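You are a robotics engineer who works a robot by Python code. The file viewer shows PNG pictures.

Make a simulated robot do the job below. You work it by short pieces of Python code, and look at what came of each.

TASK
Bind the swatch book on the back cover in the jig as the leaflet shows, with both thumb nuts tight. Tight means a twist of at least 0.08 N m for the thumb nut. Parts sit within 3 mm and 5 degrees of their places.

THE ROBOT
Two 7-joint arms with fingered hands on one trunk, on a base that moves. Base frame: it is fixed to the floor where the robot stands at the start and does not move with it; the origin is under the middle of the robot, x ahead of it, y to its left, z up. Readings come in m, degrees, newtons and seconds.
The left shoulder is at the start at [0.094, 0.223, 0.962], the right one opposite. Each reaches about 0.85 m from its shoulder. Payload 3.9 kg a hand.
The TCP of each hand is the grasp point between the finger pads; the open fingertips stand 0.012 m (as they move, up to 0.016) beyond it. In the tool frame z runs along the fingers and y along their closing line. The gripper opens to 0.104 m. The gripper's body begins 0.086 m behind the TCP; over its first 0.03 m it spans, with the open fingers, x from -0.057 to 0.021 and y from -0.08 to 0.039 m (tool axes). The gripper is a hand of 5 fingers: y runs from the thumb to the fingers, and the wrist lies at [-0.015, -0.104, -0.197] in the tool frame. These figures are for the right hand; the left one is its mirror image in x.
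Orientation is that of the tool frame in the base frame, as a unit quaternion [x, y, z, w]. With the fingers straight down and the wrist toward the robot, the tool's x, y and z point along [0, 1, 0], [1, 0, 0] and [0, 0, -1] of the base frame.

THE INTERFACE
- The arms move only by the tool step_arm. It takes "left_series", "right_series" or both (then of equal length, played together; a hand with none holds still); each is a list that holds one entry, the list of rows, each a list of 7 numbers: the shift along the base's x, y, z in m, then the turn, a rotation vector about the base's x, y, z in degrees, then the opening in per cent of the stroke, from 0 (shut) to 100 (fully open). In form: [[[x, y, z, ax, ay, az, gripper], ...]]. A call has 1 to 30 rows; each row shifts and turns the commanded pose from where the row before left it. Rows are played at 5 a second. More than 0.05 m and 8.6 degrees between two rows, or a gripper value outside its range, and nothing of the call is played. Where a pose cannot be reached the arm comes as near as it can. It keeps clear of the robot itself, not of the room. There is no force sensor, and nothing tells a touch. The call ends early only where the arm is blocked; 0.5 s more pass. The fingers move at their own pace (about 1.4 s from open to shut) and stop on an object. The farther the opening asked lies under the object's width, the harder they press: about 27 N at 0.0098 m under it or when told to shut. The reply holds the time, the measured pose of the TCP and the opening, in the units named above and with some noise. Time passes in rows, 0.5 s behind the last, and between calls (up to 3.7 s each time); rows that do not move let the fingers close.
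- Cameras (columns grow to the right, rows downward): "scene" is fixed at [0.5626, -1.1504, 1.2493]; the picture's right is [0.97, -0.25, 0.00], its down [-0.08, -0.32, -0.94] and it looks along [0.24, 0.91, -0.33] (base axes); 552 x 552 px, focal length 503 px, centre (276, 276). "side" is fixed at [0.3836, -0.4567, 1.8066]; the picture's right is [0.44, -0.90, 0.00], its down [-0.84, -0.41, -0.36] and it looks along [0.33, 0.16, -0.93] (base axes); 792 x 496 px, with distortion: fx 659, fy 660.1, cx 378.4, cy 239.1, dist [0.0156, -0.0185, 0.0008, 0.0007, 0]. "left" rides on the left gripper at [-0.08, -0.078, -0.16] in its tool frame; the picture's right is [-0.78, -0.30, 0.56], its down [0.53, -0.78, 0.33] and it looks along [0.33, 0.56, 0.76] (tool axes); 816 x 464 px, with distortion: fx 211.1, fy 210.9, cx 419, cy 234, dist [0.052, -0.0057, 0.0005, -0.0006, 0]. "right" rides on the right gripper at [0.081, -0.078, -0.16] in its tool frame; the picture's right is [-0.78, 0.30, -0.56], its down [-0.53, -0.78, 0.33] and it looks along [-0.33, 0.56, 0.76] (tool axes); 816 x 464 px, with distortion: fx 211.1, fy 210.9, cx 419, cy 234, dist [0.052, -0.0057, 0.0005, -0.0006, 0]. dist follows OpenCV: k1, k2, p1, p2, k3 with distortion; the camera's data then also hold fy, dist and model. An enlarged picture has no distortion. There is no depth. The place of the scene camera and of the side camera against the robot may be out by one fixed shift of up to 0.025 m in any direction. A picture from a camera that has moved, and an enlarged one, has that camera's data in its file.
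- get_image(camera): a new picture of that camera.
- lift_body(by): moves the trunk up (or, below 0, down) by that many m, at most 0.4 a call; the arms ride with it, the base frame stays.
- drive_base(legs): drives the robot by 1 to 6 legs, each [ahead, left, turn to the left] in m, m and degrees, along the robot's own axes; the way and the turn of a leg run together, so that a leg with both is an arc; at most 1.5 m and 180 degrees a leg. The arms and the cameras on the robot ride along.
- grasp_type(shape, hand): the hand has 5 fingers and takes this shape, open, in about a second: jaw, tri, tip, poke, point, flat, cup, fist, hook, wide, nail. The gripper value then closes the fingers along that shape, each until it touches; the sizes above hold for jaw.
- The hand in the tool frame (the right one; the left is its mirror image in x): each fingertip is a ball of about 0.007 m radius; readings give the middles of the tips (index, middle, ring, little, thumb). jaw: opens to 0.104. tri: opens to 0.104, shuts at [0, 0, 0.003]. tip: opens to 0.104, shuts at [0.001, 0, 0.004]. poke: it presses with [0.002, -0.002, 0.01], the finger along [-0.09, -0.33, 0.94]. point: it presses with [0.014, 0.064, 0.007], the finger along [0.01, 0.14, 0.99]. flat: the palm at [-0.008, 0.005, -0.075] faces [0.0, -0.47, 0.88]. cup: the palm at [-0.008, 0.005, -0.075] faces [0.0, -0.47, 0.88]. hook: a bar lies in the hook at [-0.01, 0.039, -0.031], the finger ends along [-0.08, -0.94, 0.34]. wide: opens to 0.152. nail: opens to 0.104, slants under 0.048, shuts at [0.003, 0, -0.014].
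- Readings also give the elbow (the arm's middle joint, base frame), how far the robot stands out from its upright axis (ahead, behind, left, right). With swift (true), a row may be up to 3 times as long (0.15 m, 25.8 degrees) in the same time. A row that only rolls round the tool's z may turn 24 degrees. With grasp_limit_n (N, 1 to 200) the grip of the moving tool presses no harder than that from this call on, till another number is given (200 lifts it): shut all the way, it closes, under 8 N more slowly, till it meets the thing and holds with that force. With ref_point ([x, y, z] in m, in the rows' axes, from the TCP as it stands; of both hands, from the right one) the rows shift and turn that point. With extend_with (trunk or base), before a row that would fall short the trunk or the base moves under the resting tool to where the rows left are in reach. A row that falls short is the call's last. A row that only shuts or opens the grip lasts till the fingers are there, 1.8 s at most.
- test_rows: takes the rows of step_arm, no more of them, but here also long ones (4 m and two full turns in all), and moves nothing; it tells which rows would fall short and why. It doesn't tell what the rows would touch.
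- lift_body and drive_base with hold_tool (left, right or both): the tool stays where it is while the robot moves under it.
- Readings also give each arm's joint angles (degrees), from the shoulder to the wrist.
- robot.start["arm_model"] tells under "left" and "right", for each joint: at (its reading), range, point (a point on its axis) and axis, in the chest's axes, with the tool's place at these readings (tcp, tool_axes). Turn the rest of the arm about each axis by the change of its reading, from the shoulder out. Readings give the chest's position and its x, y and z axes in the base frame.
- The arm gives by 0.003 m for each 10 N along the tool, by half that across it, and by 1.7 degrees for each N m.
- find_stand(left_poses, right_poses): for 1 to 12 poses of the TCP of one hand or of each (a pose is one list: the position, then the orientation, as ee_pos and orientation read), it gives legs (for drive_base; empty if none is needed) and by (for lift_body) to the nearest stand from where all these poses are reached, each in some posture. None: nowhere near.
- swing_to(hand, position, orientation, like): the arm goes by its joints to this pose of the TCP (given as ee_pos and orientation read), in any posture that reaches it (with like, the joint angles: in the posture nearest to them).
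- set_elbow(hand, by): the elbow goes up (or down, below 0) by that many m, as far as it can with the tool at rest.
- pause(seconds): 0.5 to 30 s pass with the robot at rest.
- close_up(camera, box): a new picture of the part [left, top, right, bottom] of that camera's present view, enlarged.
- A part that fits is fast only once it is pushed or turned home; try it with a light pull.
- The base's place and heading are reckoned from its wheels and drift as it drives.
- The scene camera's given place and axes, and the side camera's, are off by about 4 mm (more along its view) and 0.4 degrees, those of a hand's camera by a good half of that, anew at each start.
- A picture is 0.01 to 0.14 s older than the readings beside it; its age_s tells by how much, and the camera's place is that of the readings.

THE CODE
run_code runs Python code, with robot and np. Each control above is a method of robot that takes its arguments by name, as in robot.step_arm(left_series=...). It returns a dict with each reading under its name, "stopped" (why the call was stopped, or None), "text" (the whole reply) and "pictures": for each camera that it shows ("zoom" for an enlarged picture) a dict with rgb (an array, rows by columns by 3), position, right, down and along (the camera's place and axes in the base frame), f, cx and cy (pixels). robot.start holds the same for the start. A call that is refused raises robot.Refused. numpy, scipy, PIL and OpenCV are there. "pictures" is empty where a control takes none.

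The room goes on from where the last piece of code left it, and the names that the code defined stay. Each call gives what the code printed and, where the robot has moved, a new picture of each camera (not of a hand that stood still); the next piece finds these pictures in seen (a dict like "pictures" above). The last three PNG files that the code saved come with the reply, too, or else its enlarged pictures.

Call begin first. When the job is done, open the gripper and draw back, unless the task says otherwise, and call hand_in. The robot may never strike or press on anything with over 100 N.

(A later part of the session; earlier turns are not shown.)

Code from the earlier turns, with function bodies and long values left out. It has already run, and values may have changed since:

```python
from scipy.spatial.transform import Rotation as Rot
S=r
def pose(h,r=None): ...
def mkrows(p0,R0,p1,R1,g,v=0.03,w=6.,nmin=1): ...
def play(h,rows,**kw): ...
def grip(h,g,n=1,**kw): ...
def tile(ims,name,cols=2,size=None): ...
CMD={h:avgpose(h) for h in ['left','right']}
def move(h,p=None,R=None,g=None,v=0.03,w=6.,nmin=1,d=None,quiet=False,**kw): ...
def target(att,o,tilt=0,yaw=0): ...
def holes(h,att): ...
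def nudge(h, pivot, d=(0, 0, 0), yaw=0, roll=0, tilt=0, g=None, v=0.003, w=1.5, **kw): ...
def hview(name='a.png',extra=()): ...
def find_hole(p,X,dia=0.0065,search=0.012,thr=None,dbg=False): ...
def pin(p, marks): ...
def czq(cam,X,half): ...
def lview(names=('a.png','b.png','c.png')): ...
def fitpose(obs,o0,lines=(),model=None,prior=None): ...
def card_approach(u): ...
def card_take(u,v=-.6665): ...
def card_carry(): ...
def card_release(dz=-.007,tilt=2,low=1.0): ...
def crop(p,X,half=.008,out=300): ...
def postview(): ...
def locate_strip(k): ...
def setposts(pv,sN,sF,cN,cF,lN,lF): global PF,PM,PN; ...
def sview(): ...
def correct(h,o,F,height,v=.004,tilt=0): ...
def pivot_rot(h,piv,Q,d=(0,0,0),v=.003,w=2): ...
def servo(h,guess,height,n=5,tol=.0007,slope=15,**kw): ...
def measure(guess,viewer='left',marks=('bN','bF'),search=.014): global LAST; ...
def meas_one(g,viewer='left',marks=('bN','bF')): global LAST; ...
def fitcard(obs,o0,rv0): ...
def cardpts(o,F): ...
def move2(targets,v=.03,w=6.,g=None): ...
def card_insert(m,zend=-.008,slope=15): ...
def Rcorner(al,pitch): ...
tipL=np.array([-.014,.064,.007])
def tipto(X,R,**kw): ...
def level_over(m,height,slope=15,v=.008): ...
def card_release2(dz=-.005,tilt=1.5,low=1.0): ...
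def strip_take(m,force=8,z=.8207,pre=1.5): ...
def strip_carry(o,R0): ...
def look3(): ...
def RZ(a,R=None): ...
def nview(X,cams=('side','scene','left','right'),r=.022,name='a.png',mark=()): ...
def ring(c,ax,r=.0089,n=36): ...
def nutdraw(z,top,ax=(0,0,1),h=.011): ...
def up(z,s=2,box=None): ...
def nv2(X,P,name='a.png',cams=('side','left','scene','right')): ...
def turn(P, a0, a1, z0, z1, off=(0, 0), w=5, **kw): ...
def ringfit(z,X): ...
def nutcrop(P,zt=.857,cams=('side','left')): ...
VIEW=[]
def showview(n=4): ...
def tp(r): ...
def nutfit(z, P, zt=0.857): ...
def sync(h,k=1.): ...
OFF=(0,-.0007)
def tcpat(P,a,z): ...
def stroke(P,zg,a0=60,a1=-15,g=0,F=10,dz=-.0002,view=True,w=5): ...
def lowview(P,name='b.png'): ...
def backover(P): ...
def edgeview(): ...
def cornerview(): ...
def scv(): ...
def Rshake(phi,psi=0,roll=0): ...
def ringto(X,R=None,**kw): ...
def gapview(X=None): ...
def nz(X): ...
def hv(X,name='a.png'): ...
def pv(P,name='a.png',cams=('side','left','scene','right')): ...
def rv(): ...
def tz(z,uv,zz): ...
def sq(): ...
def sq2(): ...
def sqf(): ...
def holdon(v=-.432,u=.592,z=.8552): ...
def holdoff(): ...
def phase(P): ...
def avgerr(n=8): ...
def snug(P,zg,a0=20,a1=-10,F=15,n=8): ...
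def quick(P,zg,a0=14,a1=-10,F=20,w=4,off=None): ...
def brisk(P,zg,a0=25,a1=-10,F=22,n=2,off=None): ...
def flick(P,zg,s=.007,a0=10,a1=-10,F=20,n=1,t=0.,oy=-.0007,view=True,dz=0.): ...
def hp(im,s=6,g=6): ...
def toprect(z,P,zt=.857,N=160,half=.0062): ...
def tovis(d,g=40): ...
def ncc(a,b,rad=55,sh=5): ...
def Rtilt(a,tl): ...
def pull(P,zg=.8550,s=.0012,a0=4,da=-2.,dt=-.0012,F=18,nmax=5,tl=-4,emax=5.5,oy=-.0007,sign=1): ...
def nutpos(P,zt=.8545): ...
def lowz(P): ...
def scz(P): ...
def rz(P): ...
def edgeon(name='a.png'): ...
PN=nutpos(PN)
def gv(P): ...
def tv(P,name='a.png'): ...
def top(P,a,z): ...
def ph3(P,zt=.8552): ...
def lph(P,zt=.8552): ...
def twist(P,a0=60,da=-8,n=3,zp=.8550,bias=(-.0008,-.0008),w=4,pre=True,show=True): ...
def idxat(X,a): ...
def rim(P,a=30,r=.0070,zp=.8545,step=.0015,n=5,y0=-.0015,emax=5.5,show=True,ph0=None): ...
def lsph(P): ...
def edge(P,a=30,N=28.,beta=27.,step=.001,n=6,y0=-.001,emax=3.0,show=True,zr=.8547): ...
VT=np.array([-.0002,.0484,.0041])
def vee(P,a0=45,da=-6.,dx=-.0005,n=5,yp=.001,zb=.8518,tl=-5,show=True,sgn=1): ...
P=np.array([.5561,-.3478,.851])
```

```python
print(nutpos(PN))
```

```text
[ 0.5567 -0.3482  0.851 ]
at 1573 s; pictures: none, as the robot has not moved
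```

```python
import io,contextlib
def snap(P,zg,a0=30,a1=-10,F=14,n=2,off=None,hold=0):
    off=OFF if off is None else off
    a=np.degrees(np.arctan2(CMD['left'][1][1,0],CMD['left'][1][0,0]))
    with contextlib.redirect_stdout(io.StringIO()):
        turn(P,a,a0,CMD['left'][0][2],zg+.014,off=off,w=8)
    sync('left',.8)
    p=np.array([P[0],P[1],zg])+Rot.from_euler('z',a0,degrees=True).apply([off[0],off[1],0])
    move('left',p,RZ(a0),v=.005,quiet=True); e=pose('left')[0]-CMD['left'][0]
    if np.linalg.norm(e[:2])>.0012:
        sync('left',.7); move('left',p,RZ(a0),v=.005,quiet=True); e=pose('left')[0]-CMD['left'][0]
    rows=[[0,0,0,0,0,0,0.]]+[[0,0,0,0,0,(a1-a0)/n,0.]]*n+[[0,0,0,0,0,-1.,0.]]*hold+[[0,0,0,0,0,0,26.]]
    t0=S['clock']
    r=play('left',rows,grasp_limit_n=F,swift=True)
    CMD['left']=(p,RZ(a1-hold)); pm,Rm=pose('left')
    print('pre',np.round(e*1000,1),'end err',np.round((pm-p)*1000,1),np.round(np.degrees(Rot.from_matrix(Rm@RZ(a1-hold).T).as_rotvec()),2),tp(r),'dt',round(r['clock']-t0,2))
    move('left',d=[0,0,.012],v=.006,quiet=True)
    with contextlib.redirect_stdout(io.StringIO()):
        turn(P,a1-hold,0,zg+.012,.885,off=off,w=8)
    VIEW.append(nutcrop(P)); print('    PHASE',nutfit(VIEW[-1][0],P),nutfit(VIEW[-1][1],P))
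P=np.array([.5565,-.3483,.851])
snap(P,.8560,30,-10,F=14,n=2)
showview(3)
```

```text
pre [0.4 0.9 1.1] end err [-0.   0.1  1.5] [-0.45  0.11  0.22] (0.0268, [[-9.0, 19.8, 3.6], [9.6, 20.2, 3.8], [0.0, -21.9, 2.7]]) dt 2.5
    PHASE (7.9, np.float64(7.0), [0, 15]) (8.21, np.float64(7.0), [-3, -6])
at 1580 s; pictures: scene, side, a.png
```

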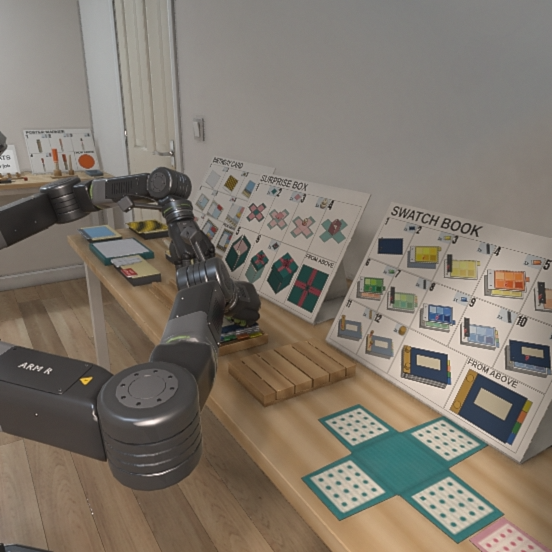

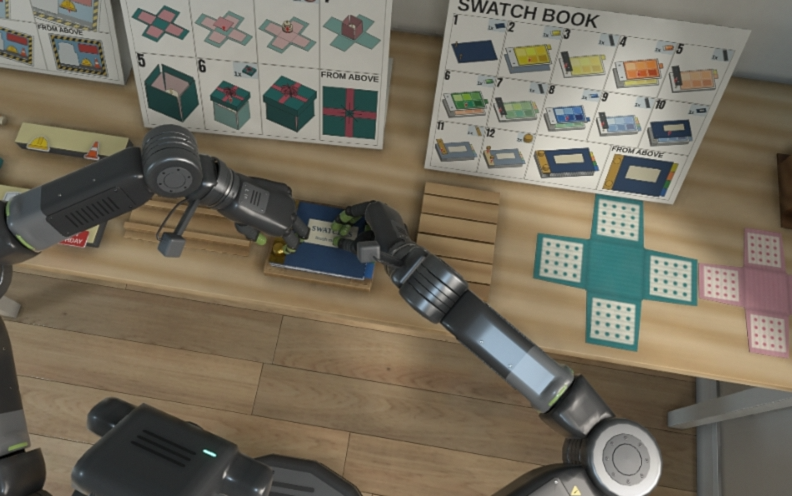

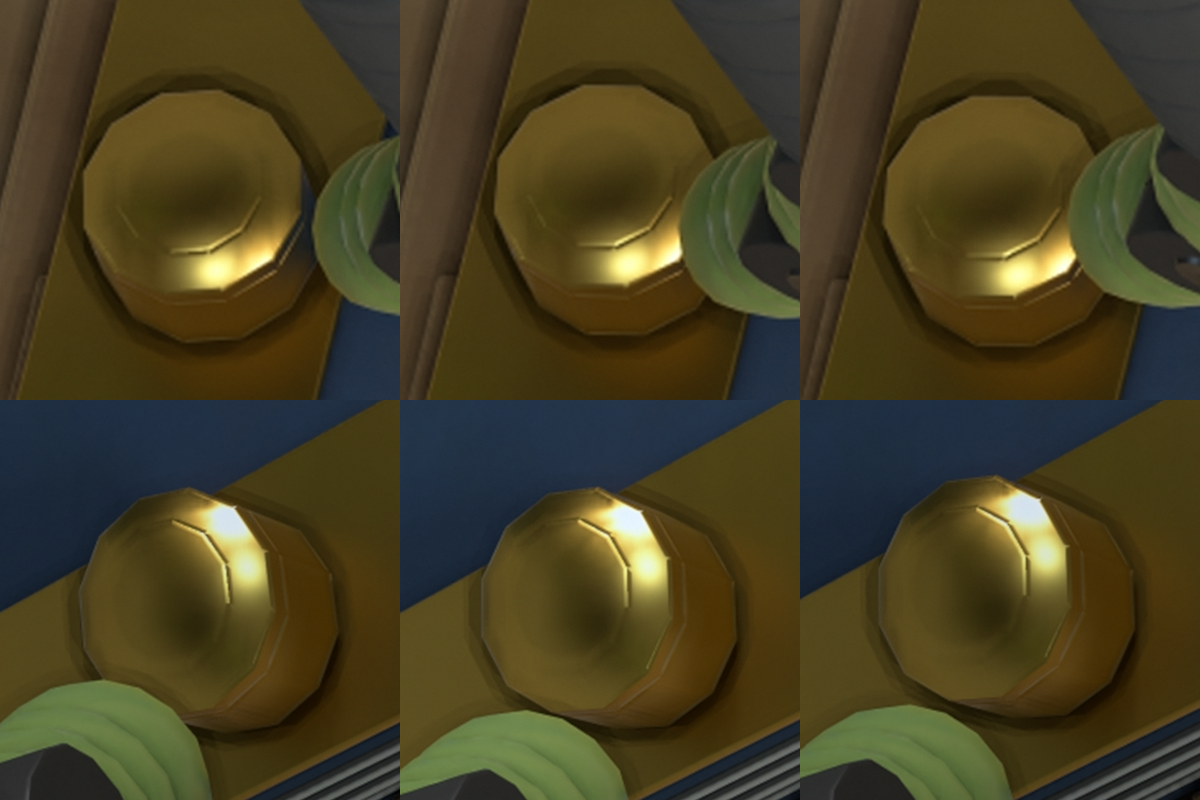

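```python
P=np.array([.5562,-.3480,.851])
snap(P,.8554,30,-10,F=18,n=2)
showview(3)
```

```text
pre [-1.   0.4  2.5] end err [-0.5 -0.9  3.3] [-0.33  0.08  0.11] (0.0286, [[-9.0, 19.8, 3.6], [10.0, 19.8, 3.8], [-0.4, -20.9, 2.0]]) dt 2.8
    PHASE (7.76, np.float64(6.0), [5, 12]) (7.93, np.float64(8.0), [27, -13])
at 1587 s; pictures: scene, side, a.png
```

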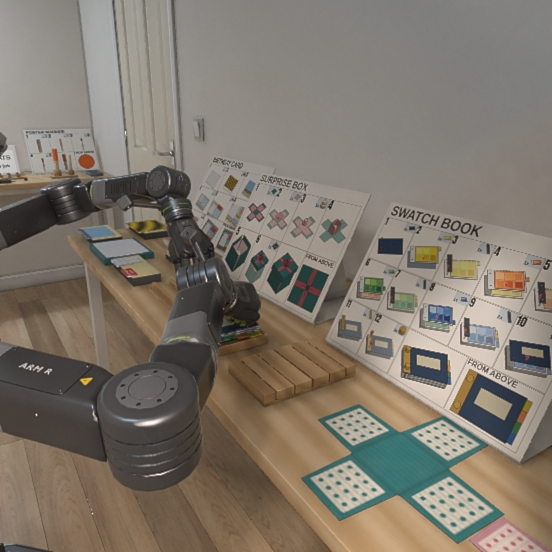

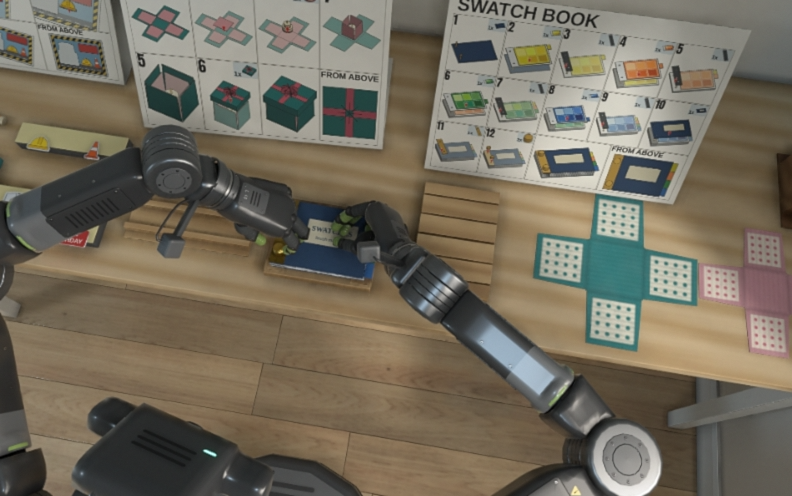

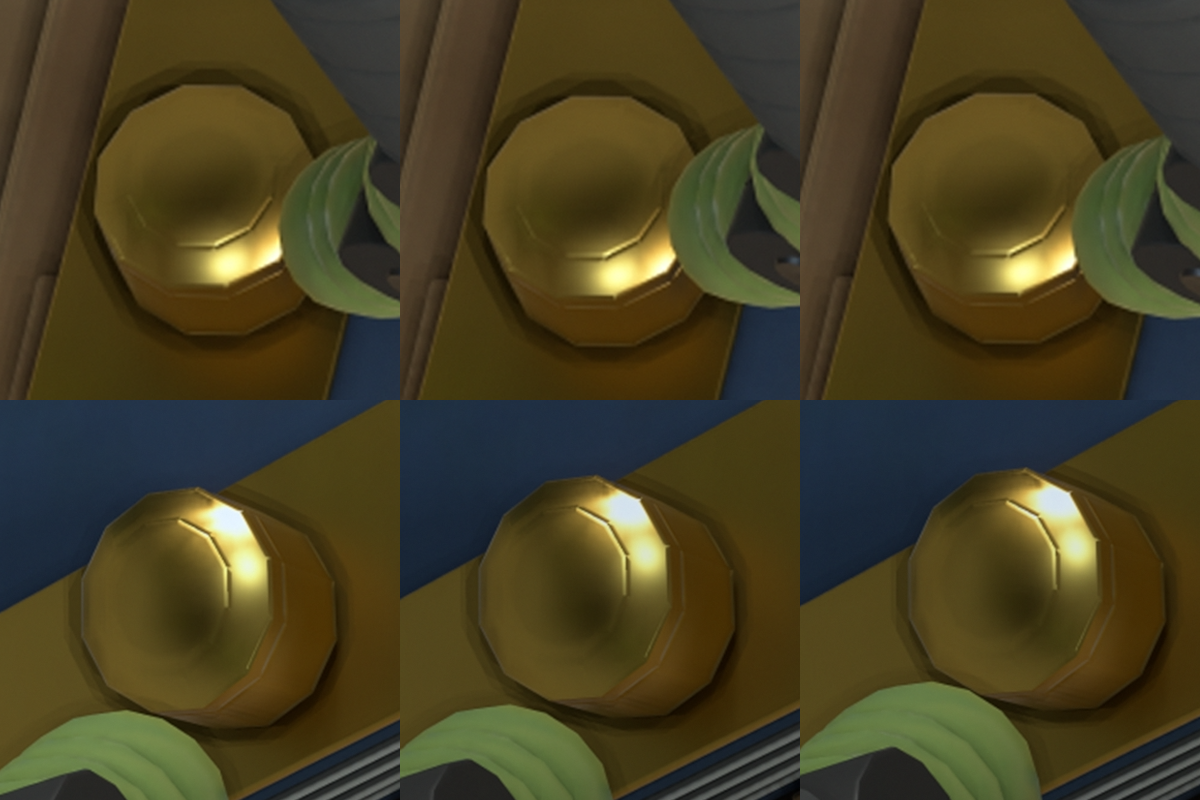

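```python
def settle(p,R,tol=.0008,n=4):
    for i in range(n):
        e=pose('left')[0]-p
        if np.abs(e).max()<tol: break
        sync('left',.75); move('left',p,R,v=.005,quiet=True)
    return pose('left')[0]-p
def snap(P,zg,a0=30,a1=-10,F=14,n=2,off=None,hold=0):
    off=OFF if off is None else off
    a=np.degrees(np.arctan2(CMD['left'][1][1,0],CMD['left'][1][0,0]))
    with contextlib.redirect_stdout(io.StringIO()):
        turn(P,a,a0,CMD['left'][0][2],zg+.014,off=off,w=8)
    sync('left',.8)
    p=np.array([P[0],P[1],zg])+Rot.from_euler('z',a0,degrees=True).apply([off[0],off[1],0])
    move('left',p,RZ(a0),v=.005,quiet=True); e0=pose('left')[0]-p
    e=settle(p,RZ(a0),n=3)
    print('first',np.round(e0*1000,1),'pre',np.round(e*1000,1),tp(S))
    if np.abs(e).max()>.002: print('not settled'); move('left',d=[0,0,.014],v=.006,quiet=True); return
    rows=[[0,0,0,0,0,0,0.]]+[[0,0,0,0,0,(a1-a0)/n,0.]]*n+[[0,0,0,0,0,-1.,0.]]*hold+[[0,0,0,0,0,0,26.]]
    t0=S['clock']
    r=play('left',rows,grasp_limit_n=F,swift=True)
    CMD['left']=(p,RZ(a1-hold)); pm,Rm=pose('left')
    print('end err',np.round((pm-p)*1000,1),np.round(np.degrees(Rot.from_matrix(Rm@RZ(a1-hold).T).as_rotvec()),2),tp(r),'dt',round(r['clock']-t0,2))
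    move('left',d=[0,0,.012],v=.006,quiet=True)
    with contextlib.redirect_stdout(io.StringIO()):
        turn(P,a1-hold,0,zg+.012,.885,off=off,w=8)
    VIEW.append(nutcrop(P)); print('    PHASE',nutfit(VIEW[-1][0],P),nutfit(VIEW[-1][1],P))
snap(P,.8558,30,-10,F=18,n=2,hold=1)
showview(3)
```

```text
first [0.  0.6 0.3] pre [0.  0.6 0.3] (0.0291, [[-9.0, 19.8, 3.6], [10.0, 19.8, 3.8], [0.3, -22.0, 1.6]])
end err [-0.1  0.1  0. ] [-0.25 -0.06  0.07] (0.0292, [[-9.0, 21.0, 4.6], [8.9, 21.2, 3.0], [0.2, -21.7, 1.9]]) dt 3.4
    PHASE (7.82, np.float64(7.0), [7, 12]) (8.14, np.float64(6.0), [25, -26])
at 1594 s; pictures: scene, left, side, a.png
```

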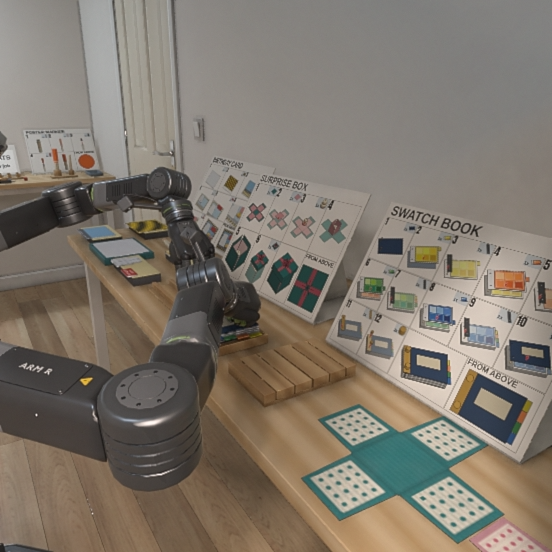

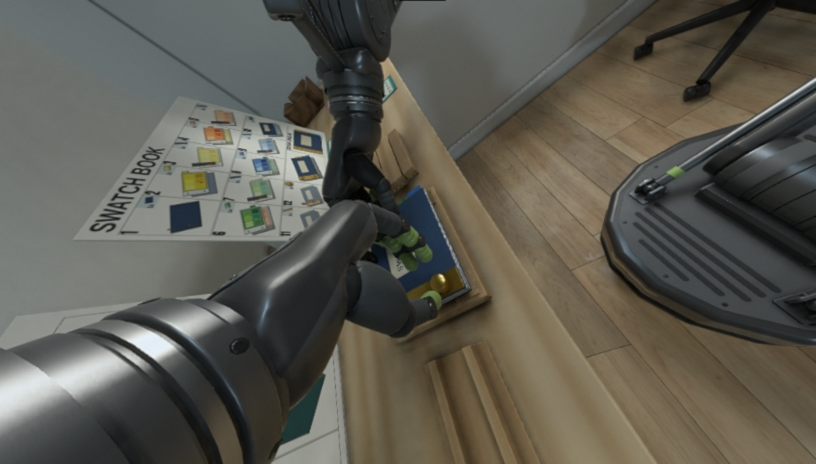

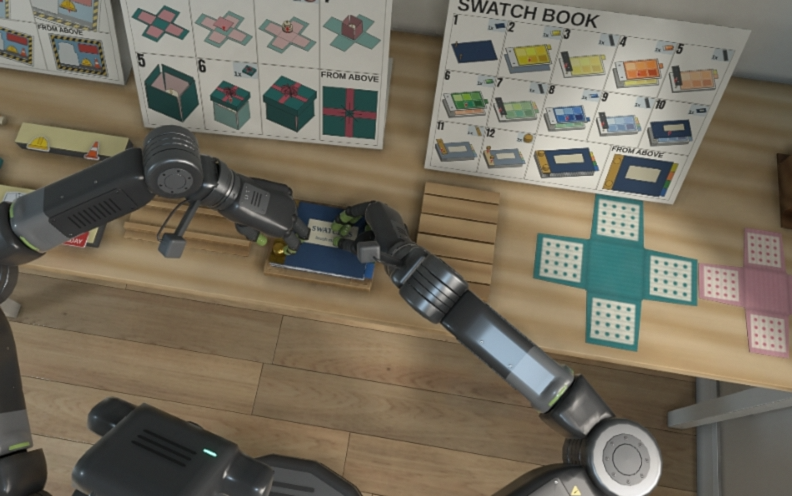

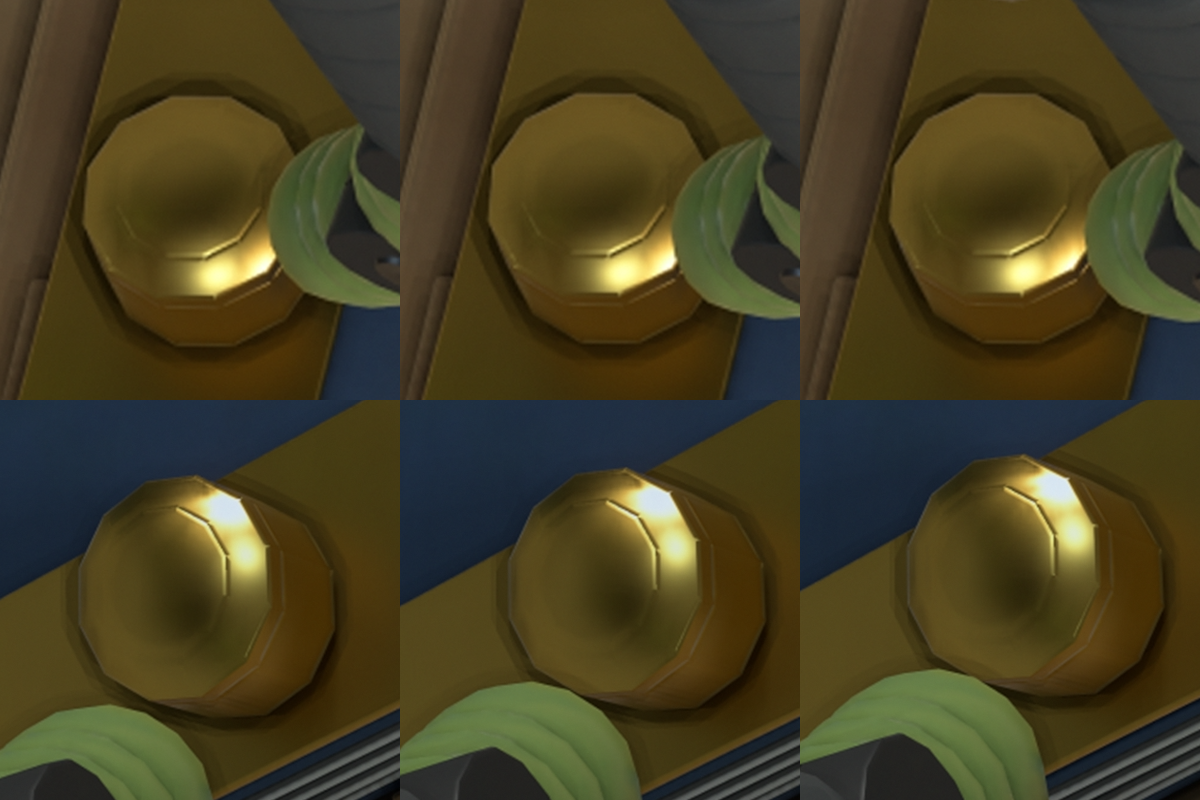

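```python
P=np.array([.5564,-.3481,.851])
snap(P,.8555,30,-10,F=23,n=2,hold=0)
showview(3)
```

```text
first [-0.3  0.8 -0.6] pre [-0.3  0.8 -0.6] (0.0286, [[-9.0, 21.0, 4.6], [8.9, 21.2, 3.0], [0.2, -21.7, 1.9]])
end err [ 0.  -0.  -0.7] [-0.33  0.08  0.11] (0.0284, [[-9.1, 20.2, 3.7], [8.0, 21.1, 4.5], [0.9, -21.4, 3.1]]) dt 3.1
    PHASE (7.84, np.float64(6.0), [4, 15]) (8.06, np.float64(7.0), [-4, -21])
at 1601 s; pictures: scene, side, a.png
```

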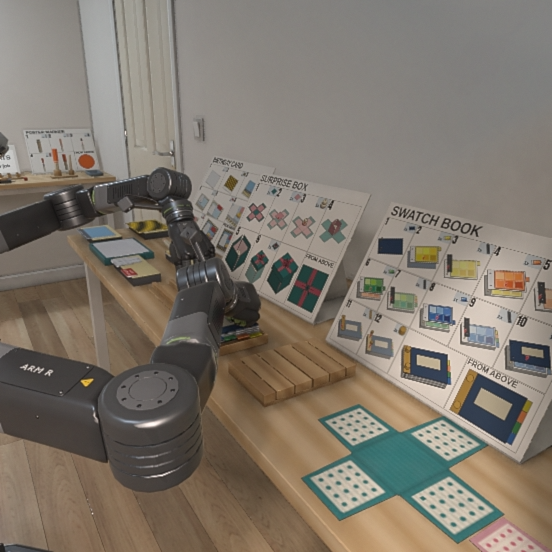

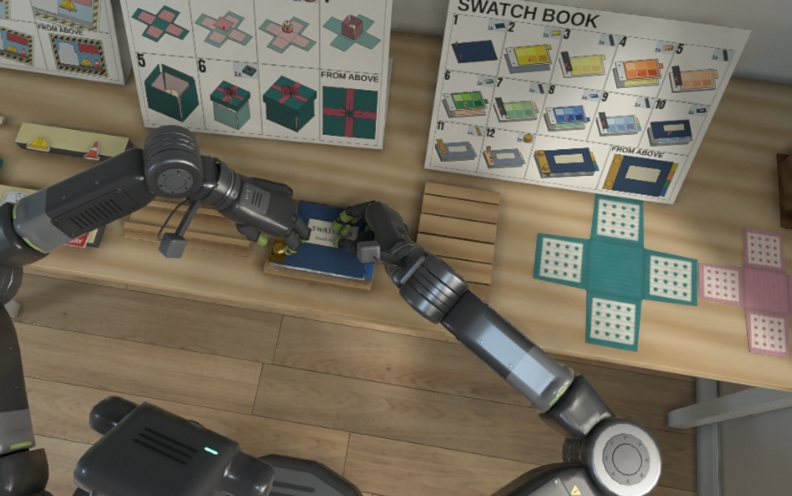

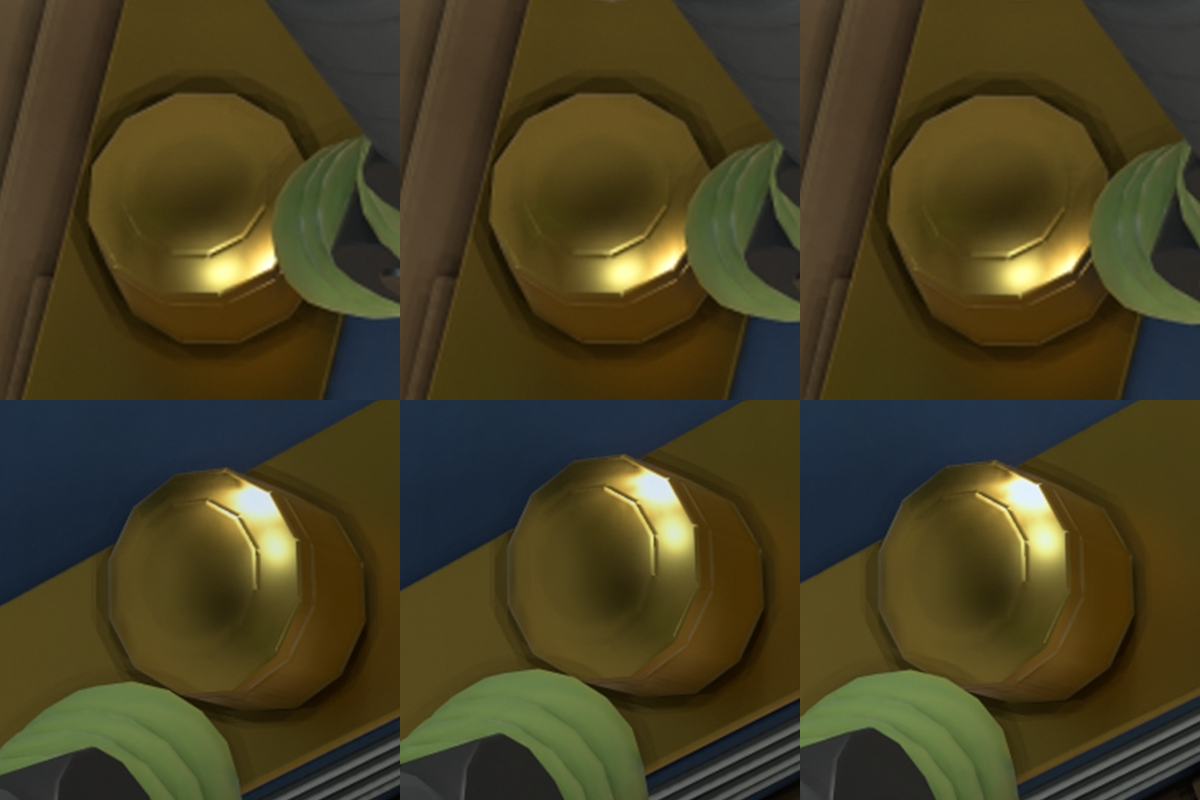

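```python
PFn=np.array([.6262,-.3485,.851])
move('left',tcpat(PFn,0,.885),RZ(0),v=.015)
VIEW.append(nutcrop(PFn)); print(nutfit(VIEW[-1][0],PFn),nutfit(VIEW[-1][1],PFn), nutpos(PFn))
showview(2)
```

```text
left at [ 0.6273 -0.3498  0.8847] err mm [ 1.1 -0.6 -0.3] deg [-0.3  0.3  0.1] open 0.0281 q [115.  20. -81.  66. 117. -76. -43.]
(7.66, np.float64(25.0), [3, 17]) (8.59, np.float64(24.0), [16, -1]) [ 0.6258 -0.3485  0.851 ]
at 1603 s; pictures: scene, left, side, a.png
```

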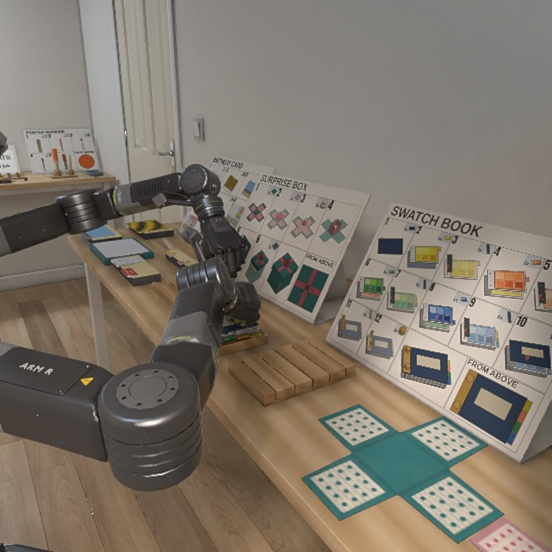

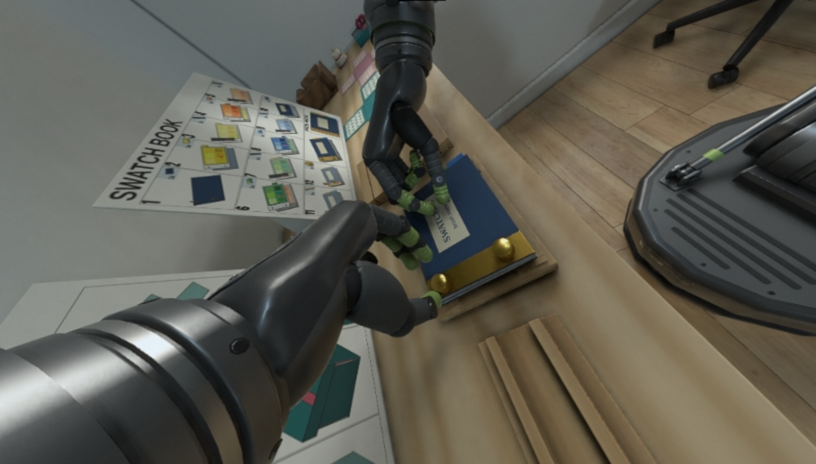

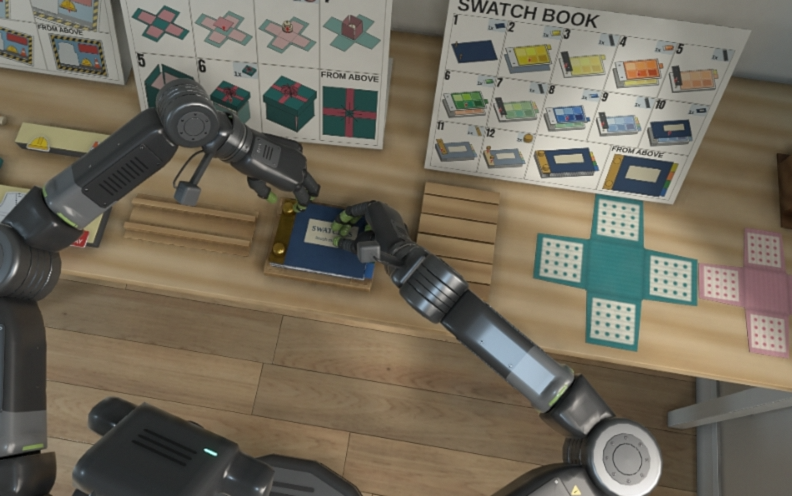

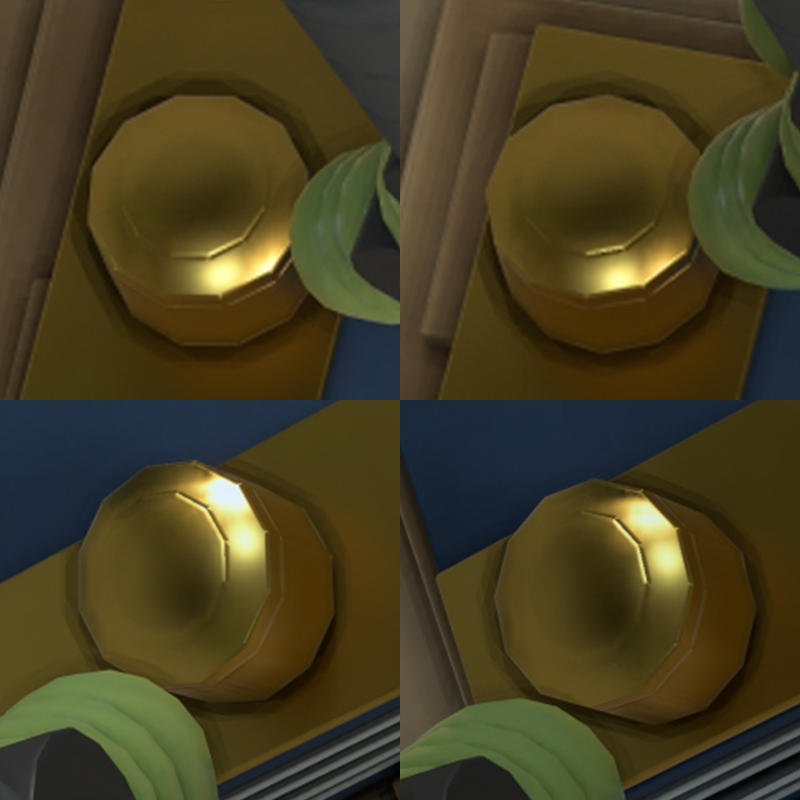

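```python
P=np.array([.6259,-.3485,.851])
snap(P,.8558,30,-10,F=15,n=2,hold=0)
showview(2)
```

```text
first [ 0.2 -0.6  0.6] pre [ 0.2 -0.6  0.6] (0.0281, [[-9.1, 20.2, 3.7], [8.0, 21.1, 4.5], [0.9, -21.4, 3.1]])
end err [-0.2 -1.2  0.4] [-0.41 -0.25 -0.  ] (0.0282, [[-8.0, 19.9, 4.4], [8.0, 21.1, 4.5], [-1.5, -21.8, 2.5]]) dt 2.8
    PHASE (7.73, np.float64(24.0), [3, 14]) (8.3, np.float64(24.0), [7, -1])
at 1609 s; pictures: scene, side, a.png
```

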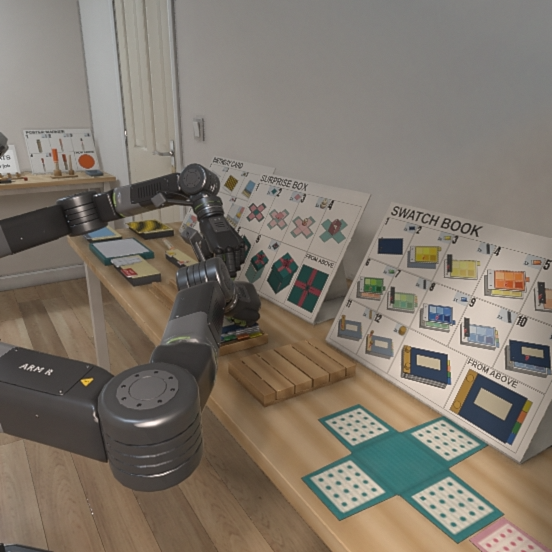

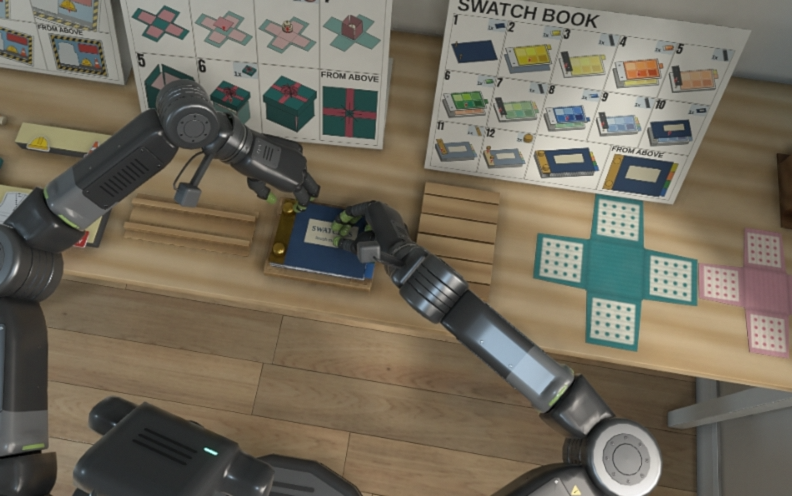

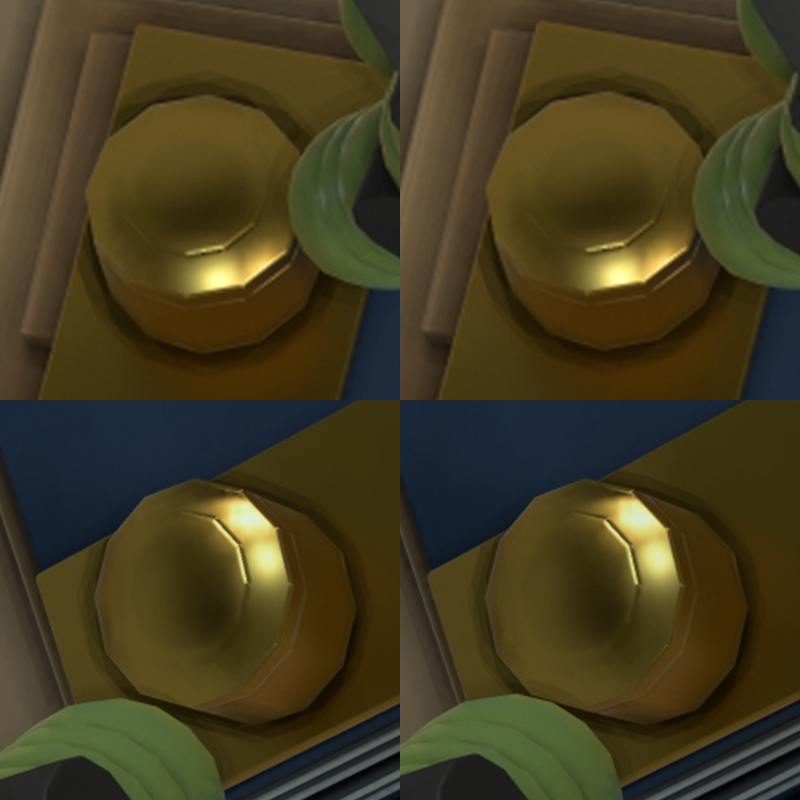

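```python
quick(P,.8558,a0=15,a1=-10,F=15,w=4)
showview(3)
```

```text
pre [-0.5 -0.8  0.3] end err [-0.  -1.3  0.1] rot loaded [-0.39 -0.14  0.22] free [-0.28 -0.17  0.34] (0.0102, [[-8.1, 9.7, 3.8], [10.4, 9.6, 3.1], [-3.3, -11.5, 2.2]])
    PHASE (7.59, np.float64(23.0), [3, 14]) (8.46, np.float64(24.0), [7, -7])
at 1617 s; pictures: scene, side, a.png
```

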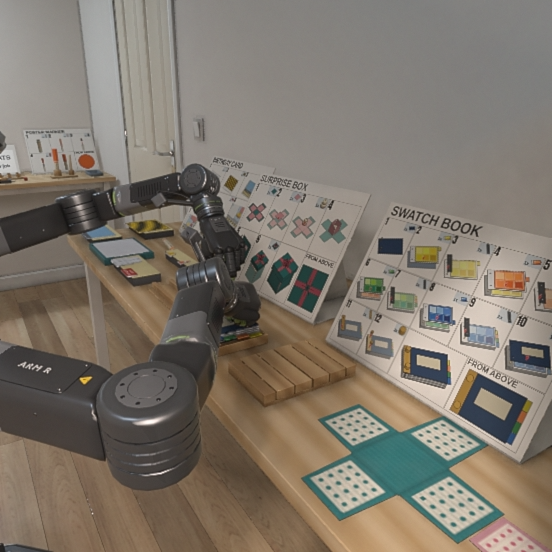

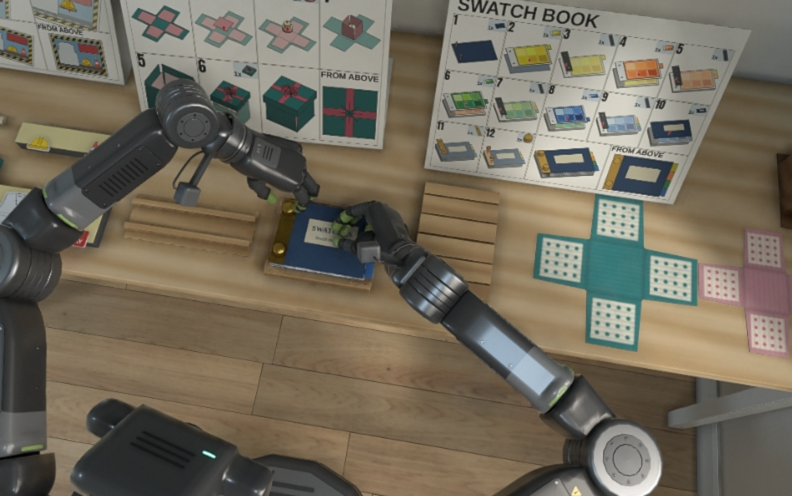

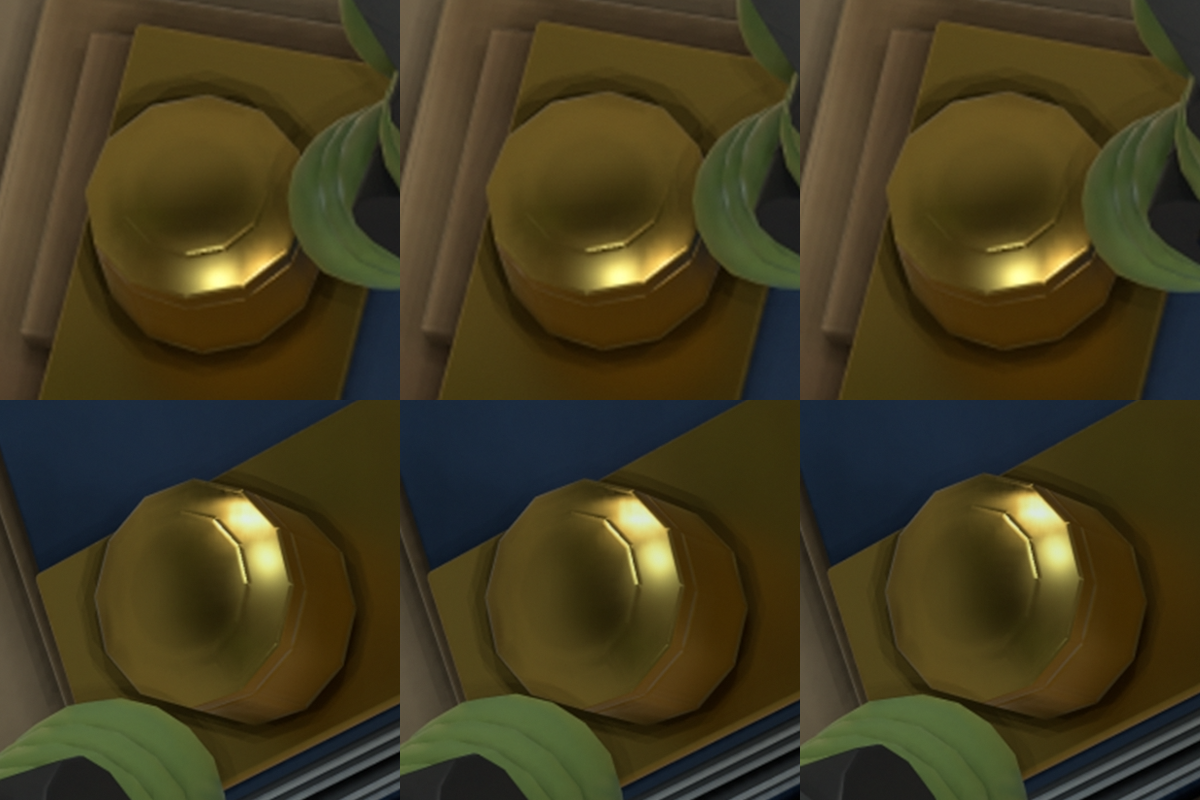

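```python
im=flick(P,.8558,s=.006,a0=10,a1=-8,F=15,n=1)
tile([im,VIEW[-1][0],VIEW[-1][1]],'a.png',cols=3)
```

```text
pre [-0.1 -1.4  2. ] end err [2.6 0.6 0.6] rot loaded [-0.37  0.43  0.06] free [-0.29  0.3   0.18] (0.01, [[-8.9, 14.1, 3.8], [9.2, 0.1, 0.0], [0.9, -11.7, 2.3]])
    PHASE (7.99, np.float64(24.0), [3, 14]) (8.41, np.float64(24.0), [1, -4])
at 1624 s; pictures: scene, side
```

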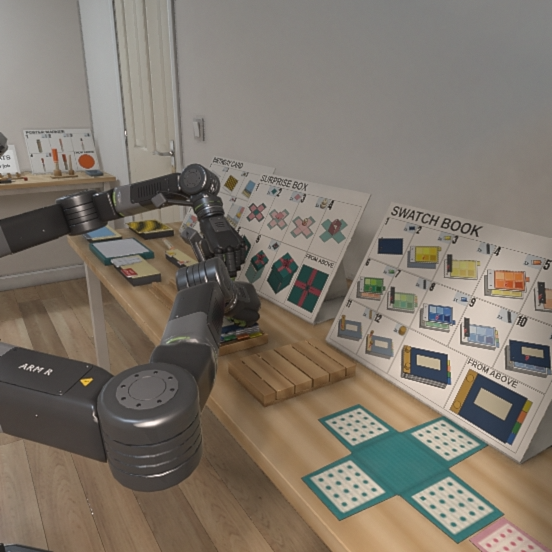

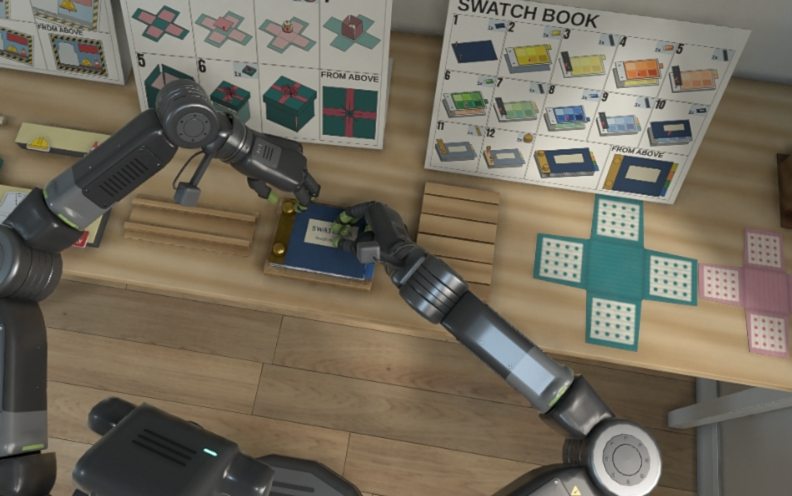

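```python
print(VT, tipL)
print(len(VIEW)); 
print([ (nutfit(v[0],PN)[1],nutfit(v[1],PN)[1]) for v in VIEW[-26:-8]])
```

```text
[-0.0002  0.0484  0.0041] [-0.014  0.064  0.007]
85
[(np.float64(5.0), np.float64(4.0)), (np.float64(3.0), np.float64(4.0)), (np.float64(13.0), np.float64(14.0)), (np.float64(14.0), np.float64(15.0)), (np.float64(9.0), np.float64(9.0)), (np.float64(10.0), np.float64(9.0)), (np.float64(11.0), np.float64(10.0)), (np.float64(9.0), np.float64(9.0)), (np.float64(9.0), np.float64(9.0)), (np.float64(3.0), np.float64(3.0)), (np.float64(7.0), np.float64(8.0)), (np.float64(9.0), np.float64(8.0)), (np.float64(14.0), np.float64(14.0)), (np.float64(23.0), np.float64(24.0)), (np.float64(24.0), np.float64(25.0)), (np.float64(1.0), np.float64(2.0)), (np.float64(2.0), np.float64(1.0)), (np.float64(6.0), np.float64(7.0))]
at 1624 s; pictures: none, as the robot has not moved
```

```python
HIST=[]
def st(P,a0,a1,F,zg=.8560,w=4,off=None,tag=''):
    off=OFF if off is None else off
    a=np.degrees(np.arctan2(CMD['left'][1][1,0],CMD['left'][1][0,0]))
    at=lambda a: np.array([P[0],P[1],zg])+Rot.from_euler('z',a,degrees=True).apply([off[0],off[1],0])
    move('left',at(a0)+[0,0,.014],RZ(a0),v=.006,w=8,quiet=True)
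    sync('left',.8)
    move('left',at(a0),RZ(a0),v=.005,quiet=True); e=settle(at(a0),RZ(a0),n=3)
    f0=np.array(S['left_fingertips'])[[0,1,4]]*1000
    r=grip('left',0,1,grasp_limit_n=F); t1=tp(r); e1=RZ(a0).T@(pose('left')[0]-at(a0))*1000
    p0,R0=CMD['left']; rows=[]
    n=int(np.ceil(abs(a1-a0)/w))
    for i in range(1,n+1):
        a=a0+(a1-a0)*i/n; p,R=at(a),RZ(a); rows+=mkrows(p0,R0,p,R,0.,v=.05,w=8.5); p0,R0=p,R
    r=play('left',rows); CMD['left']=(p0,R0); pm,Rm=pose('left'); t2=tp(r); e2=RZ(a1).T@(pm-p0)*1000
    grip('left',26,1)
    move('left',d=[0,0,.012],v=.006,quiet=True)
    move('left',tcpat(P,0,.885),RZ(0),v=.008,w=8,quiet=True)
    VIEW.append(nutcrop(P)); ph=phase(P)
    d=(ph-HIST[-1][0]+15-np.sign(a0-a1)*8)%30-15+np.sign(a0-a1)*8 if HIST else 0
    HIST.append((ph,(HIST[-1][1]+d) if HIST else ph,F,a0-a1))
    print(f'F={F} stroke {a0-a1:+g}: phase {ph:.1f} d {d:+.1f} total {HIST[-1][1]:.1f}\n   shut',t1,np.round(e1,1),'\n   end ',t2,np.round(e2,1))
    return d
HIST=[(24.,24.,0,0)]
for F in (3,5,8):
    d=st(P,-10,10,F)
    if d<-4: break
showview(4)
```

```text
F=3 stroke -20: phase 23.5 d -0.5 total 23.5
   shut (0.0132, [[-8.6, 9.7, 4.4], [8.2, 12.1, 3.4], [-0.3, -15.4, 1.4]]) [0.1 0.5 0.9] 
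   end  (0.0116, [[-7.9, 10.8, 4.0], [8.9, 11.1, 4.0], [0.3, -13.9, 2.2]]) [-0.4  0.6  1. ]
F=5 stroke -20: phase 24.0 d +0.5 total 24.0
   shut (0.0066, [[-9.3, 9.5, 5.1], [8.6, 10.2, 3.7], [0.1, -13.3, 3.0]]) [0.2 0.8 0.7] 
   end  (0.0073, [[-8.2, 9.2, 4.9], [8.6, 10.2, 3.7], [1.0, -11.6, 3.1]]) [-0.7  1.3  0.5]
F=8 stroke -20: phase 25.0 d +1.0 total 25.0
   shut (0.012, [[-7.8, 12.1, 3.1], [10.0, 11.9, 3.3], [0.7, -13.2, 1.6]]) [ 0.2 -0.4  2. ] 
   end  (0.0094, [[-8.2, 10.8, 3.5], [8.9, 11.7, 3.6], [1.0, -10.3, 2.3]]) [-0.  -0.3 -0.4]
at 1651 s; pictures: scene, left, side, a.png
```

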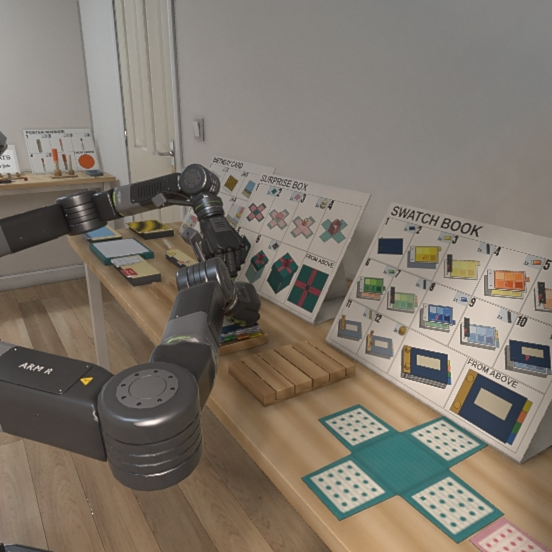

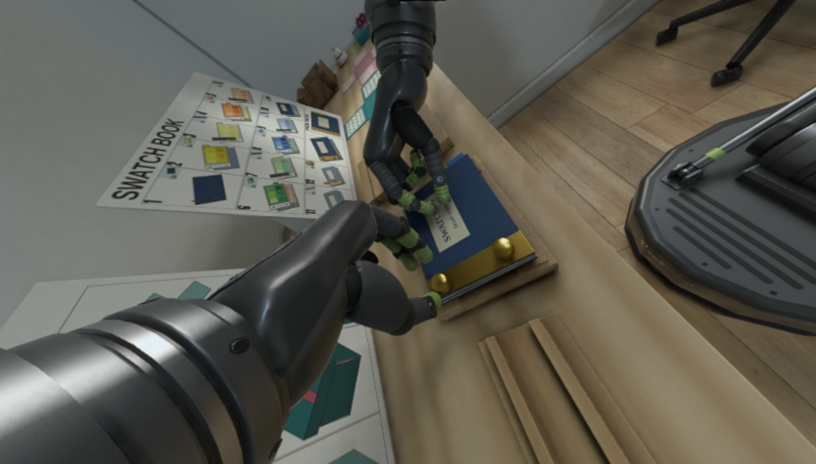

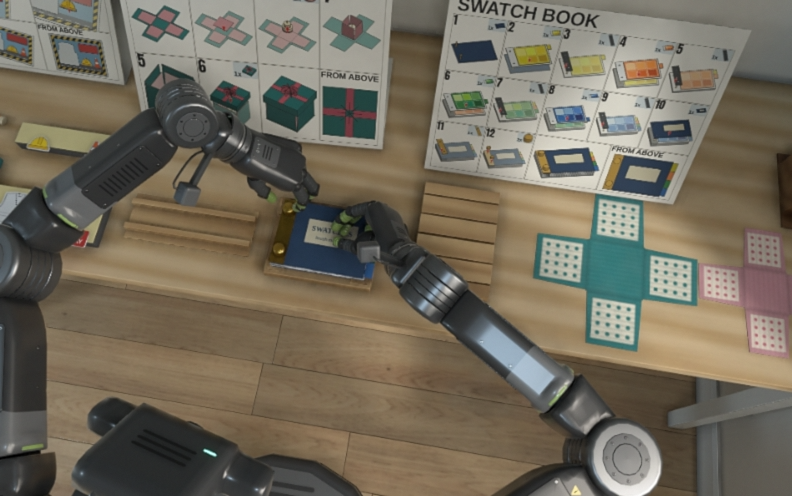

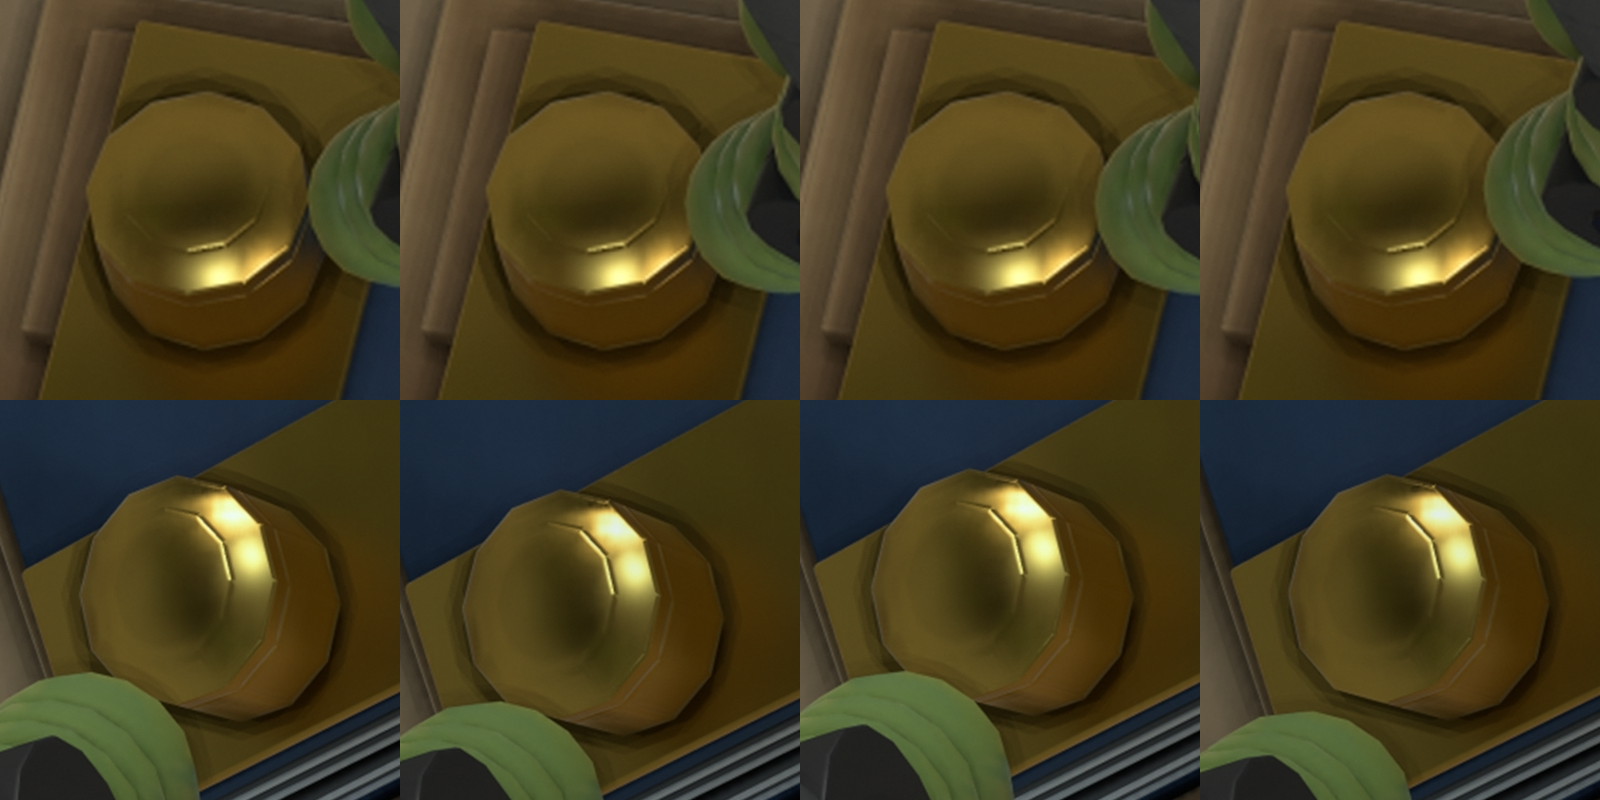

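```python
for F in (11,15):
    d=st(P,-10,12,F,zg=.8555)
    if d<-3: break
showview(3)
```

```text
F=11 stroke -22: phase 23.5 d -1.5 total 23.5
   shut (0.0131, [[-8.9, 13.7, 3.9], [9.3, 13.7, 4.4], [0.0, -12.6, 2.3]]) [0.4 0.1 1.3] 
   end  (0.0094, [[-9.4, 10.8, 4.1], [8.2, 10.5, 4.5], [-0.2, -9.1, 2.6]]) [-0.3 -1.4  1.8]
F=15 stroke -22: phase 24.0 d +0.5 total 24.0
   shut (0.0108, [[-7.5, 10.2, 3.2], [9.2, 12.8, 2.7], [-0.8, -8.7, 2.2]]) [ 0.8 -1.   0.6] 
   end  (0.0073, [[-8.3, 7.2, 2.7], [9.2, 11.6, 3.1], [3.8, -7.0, 1.2]]) [-0.1 -1.6  1.4]
at 1669 s; pictures: scene, side, a.png
```

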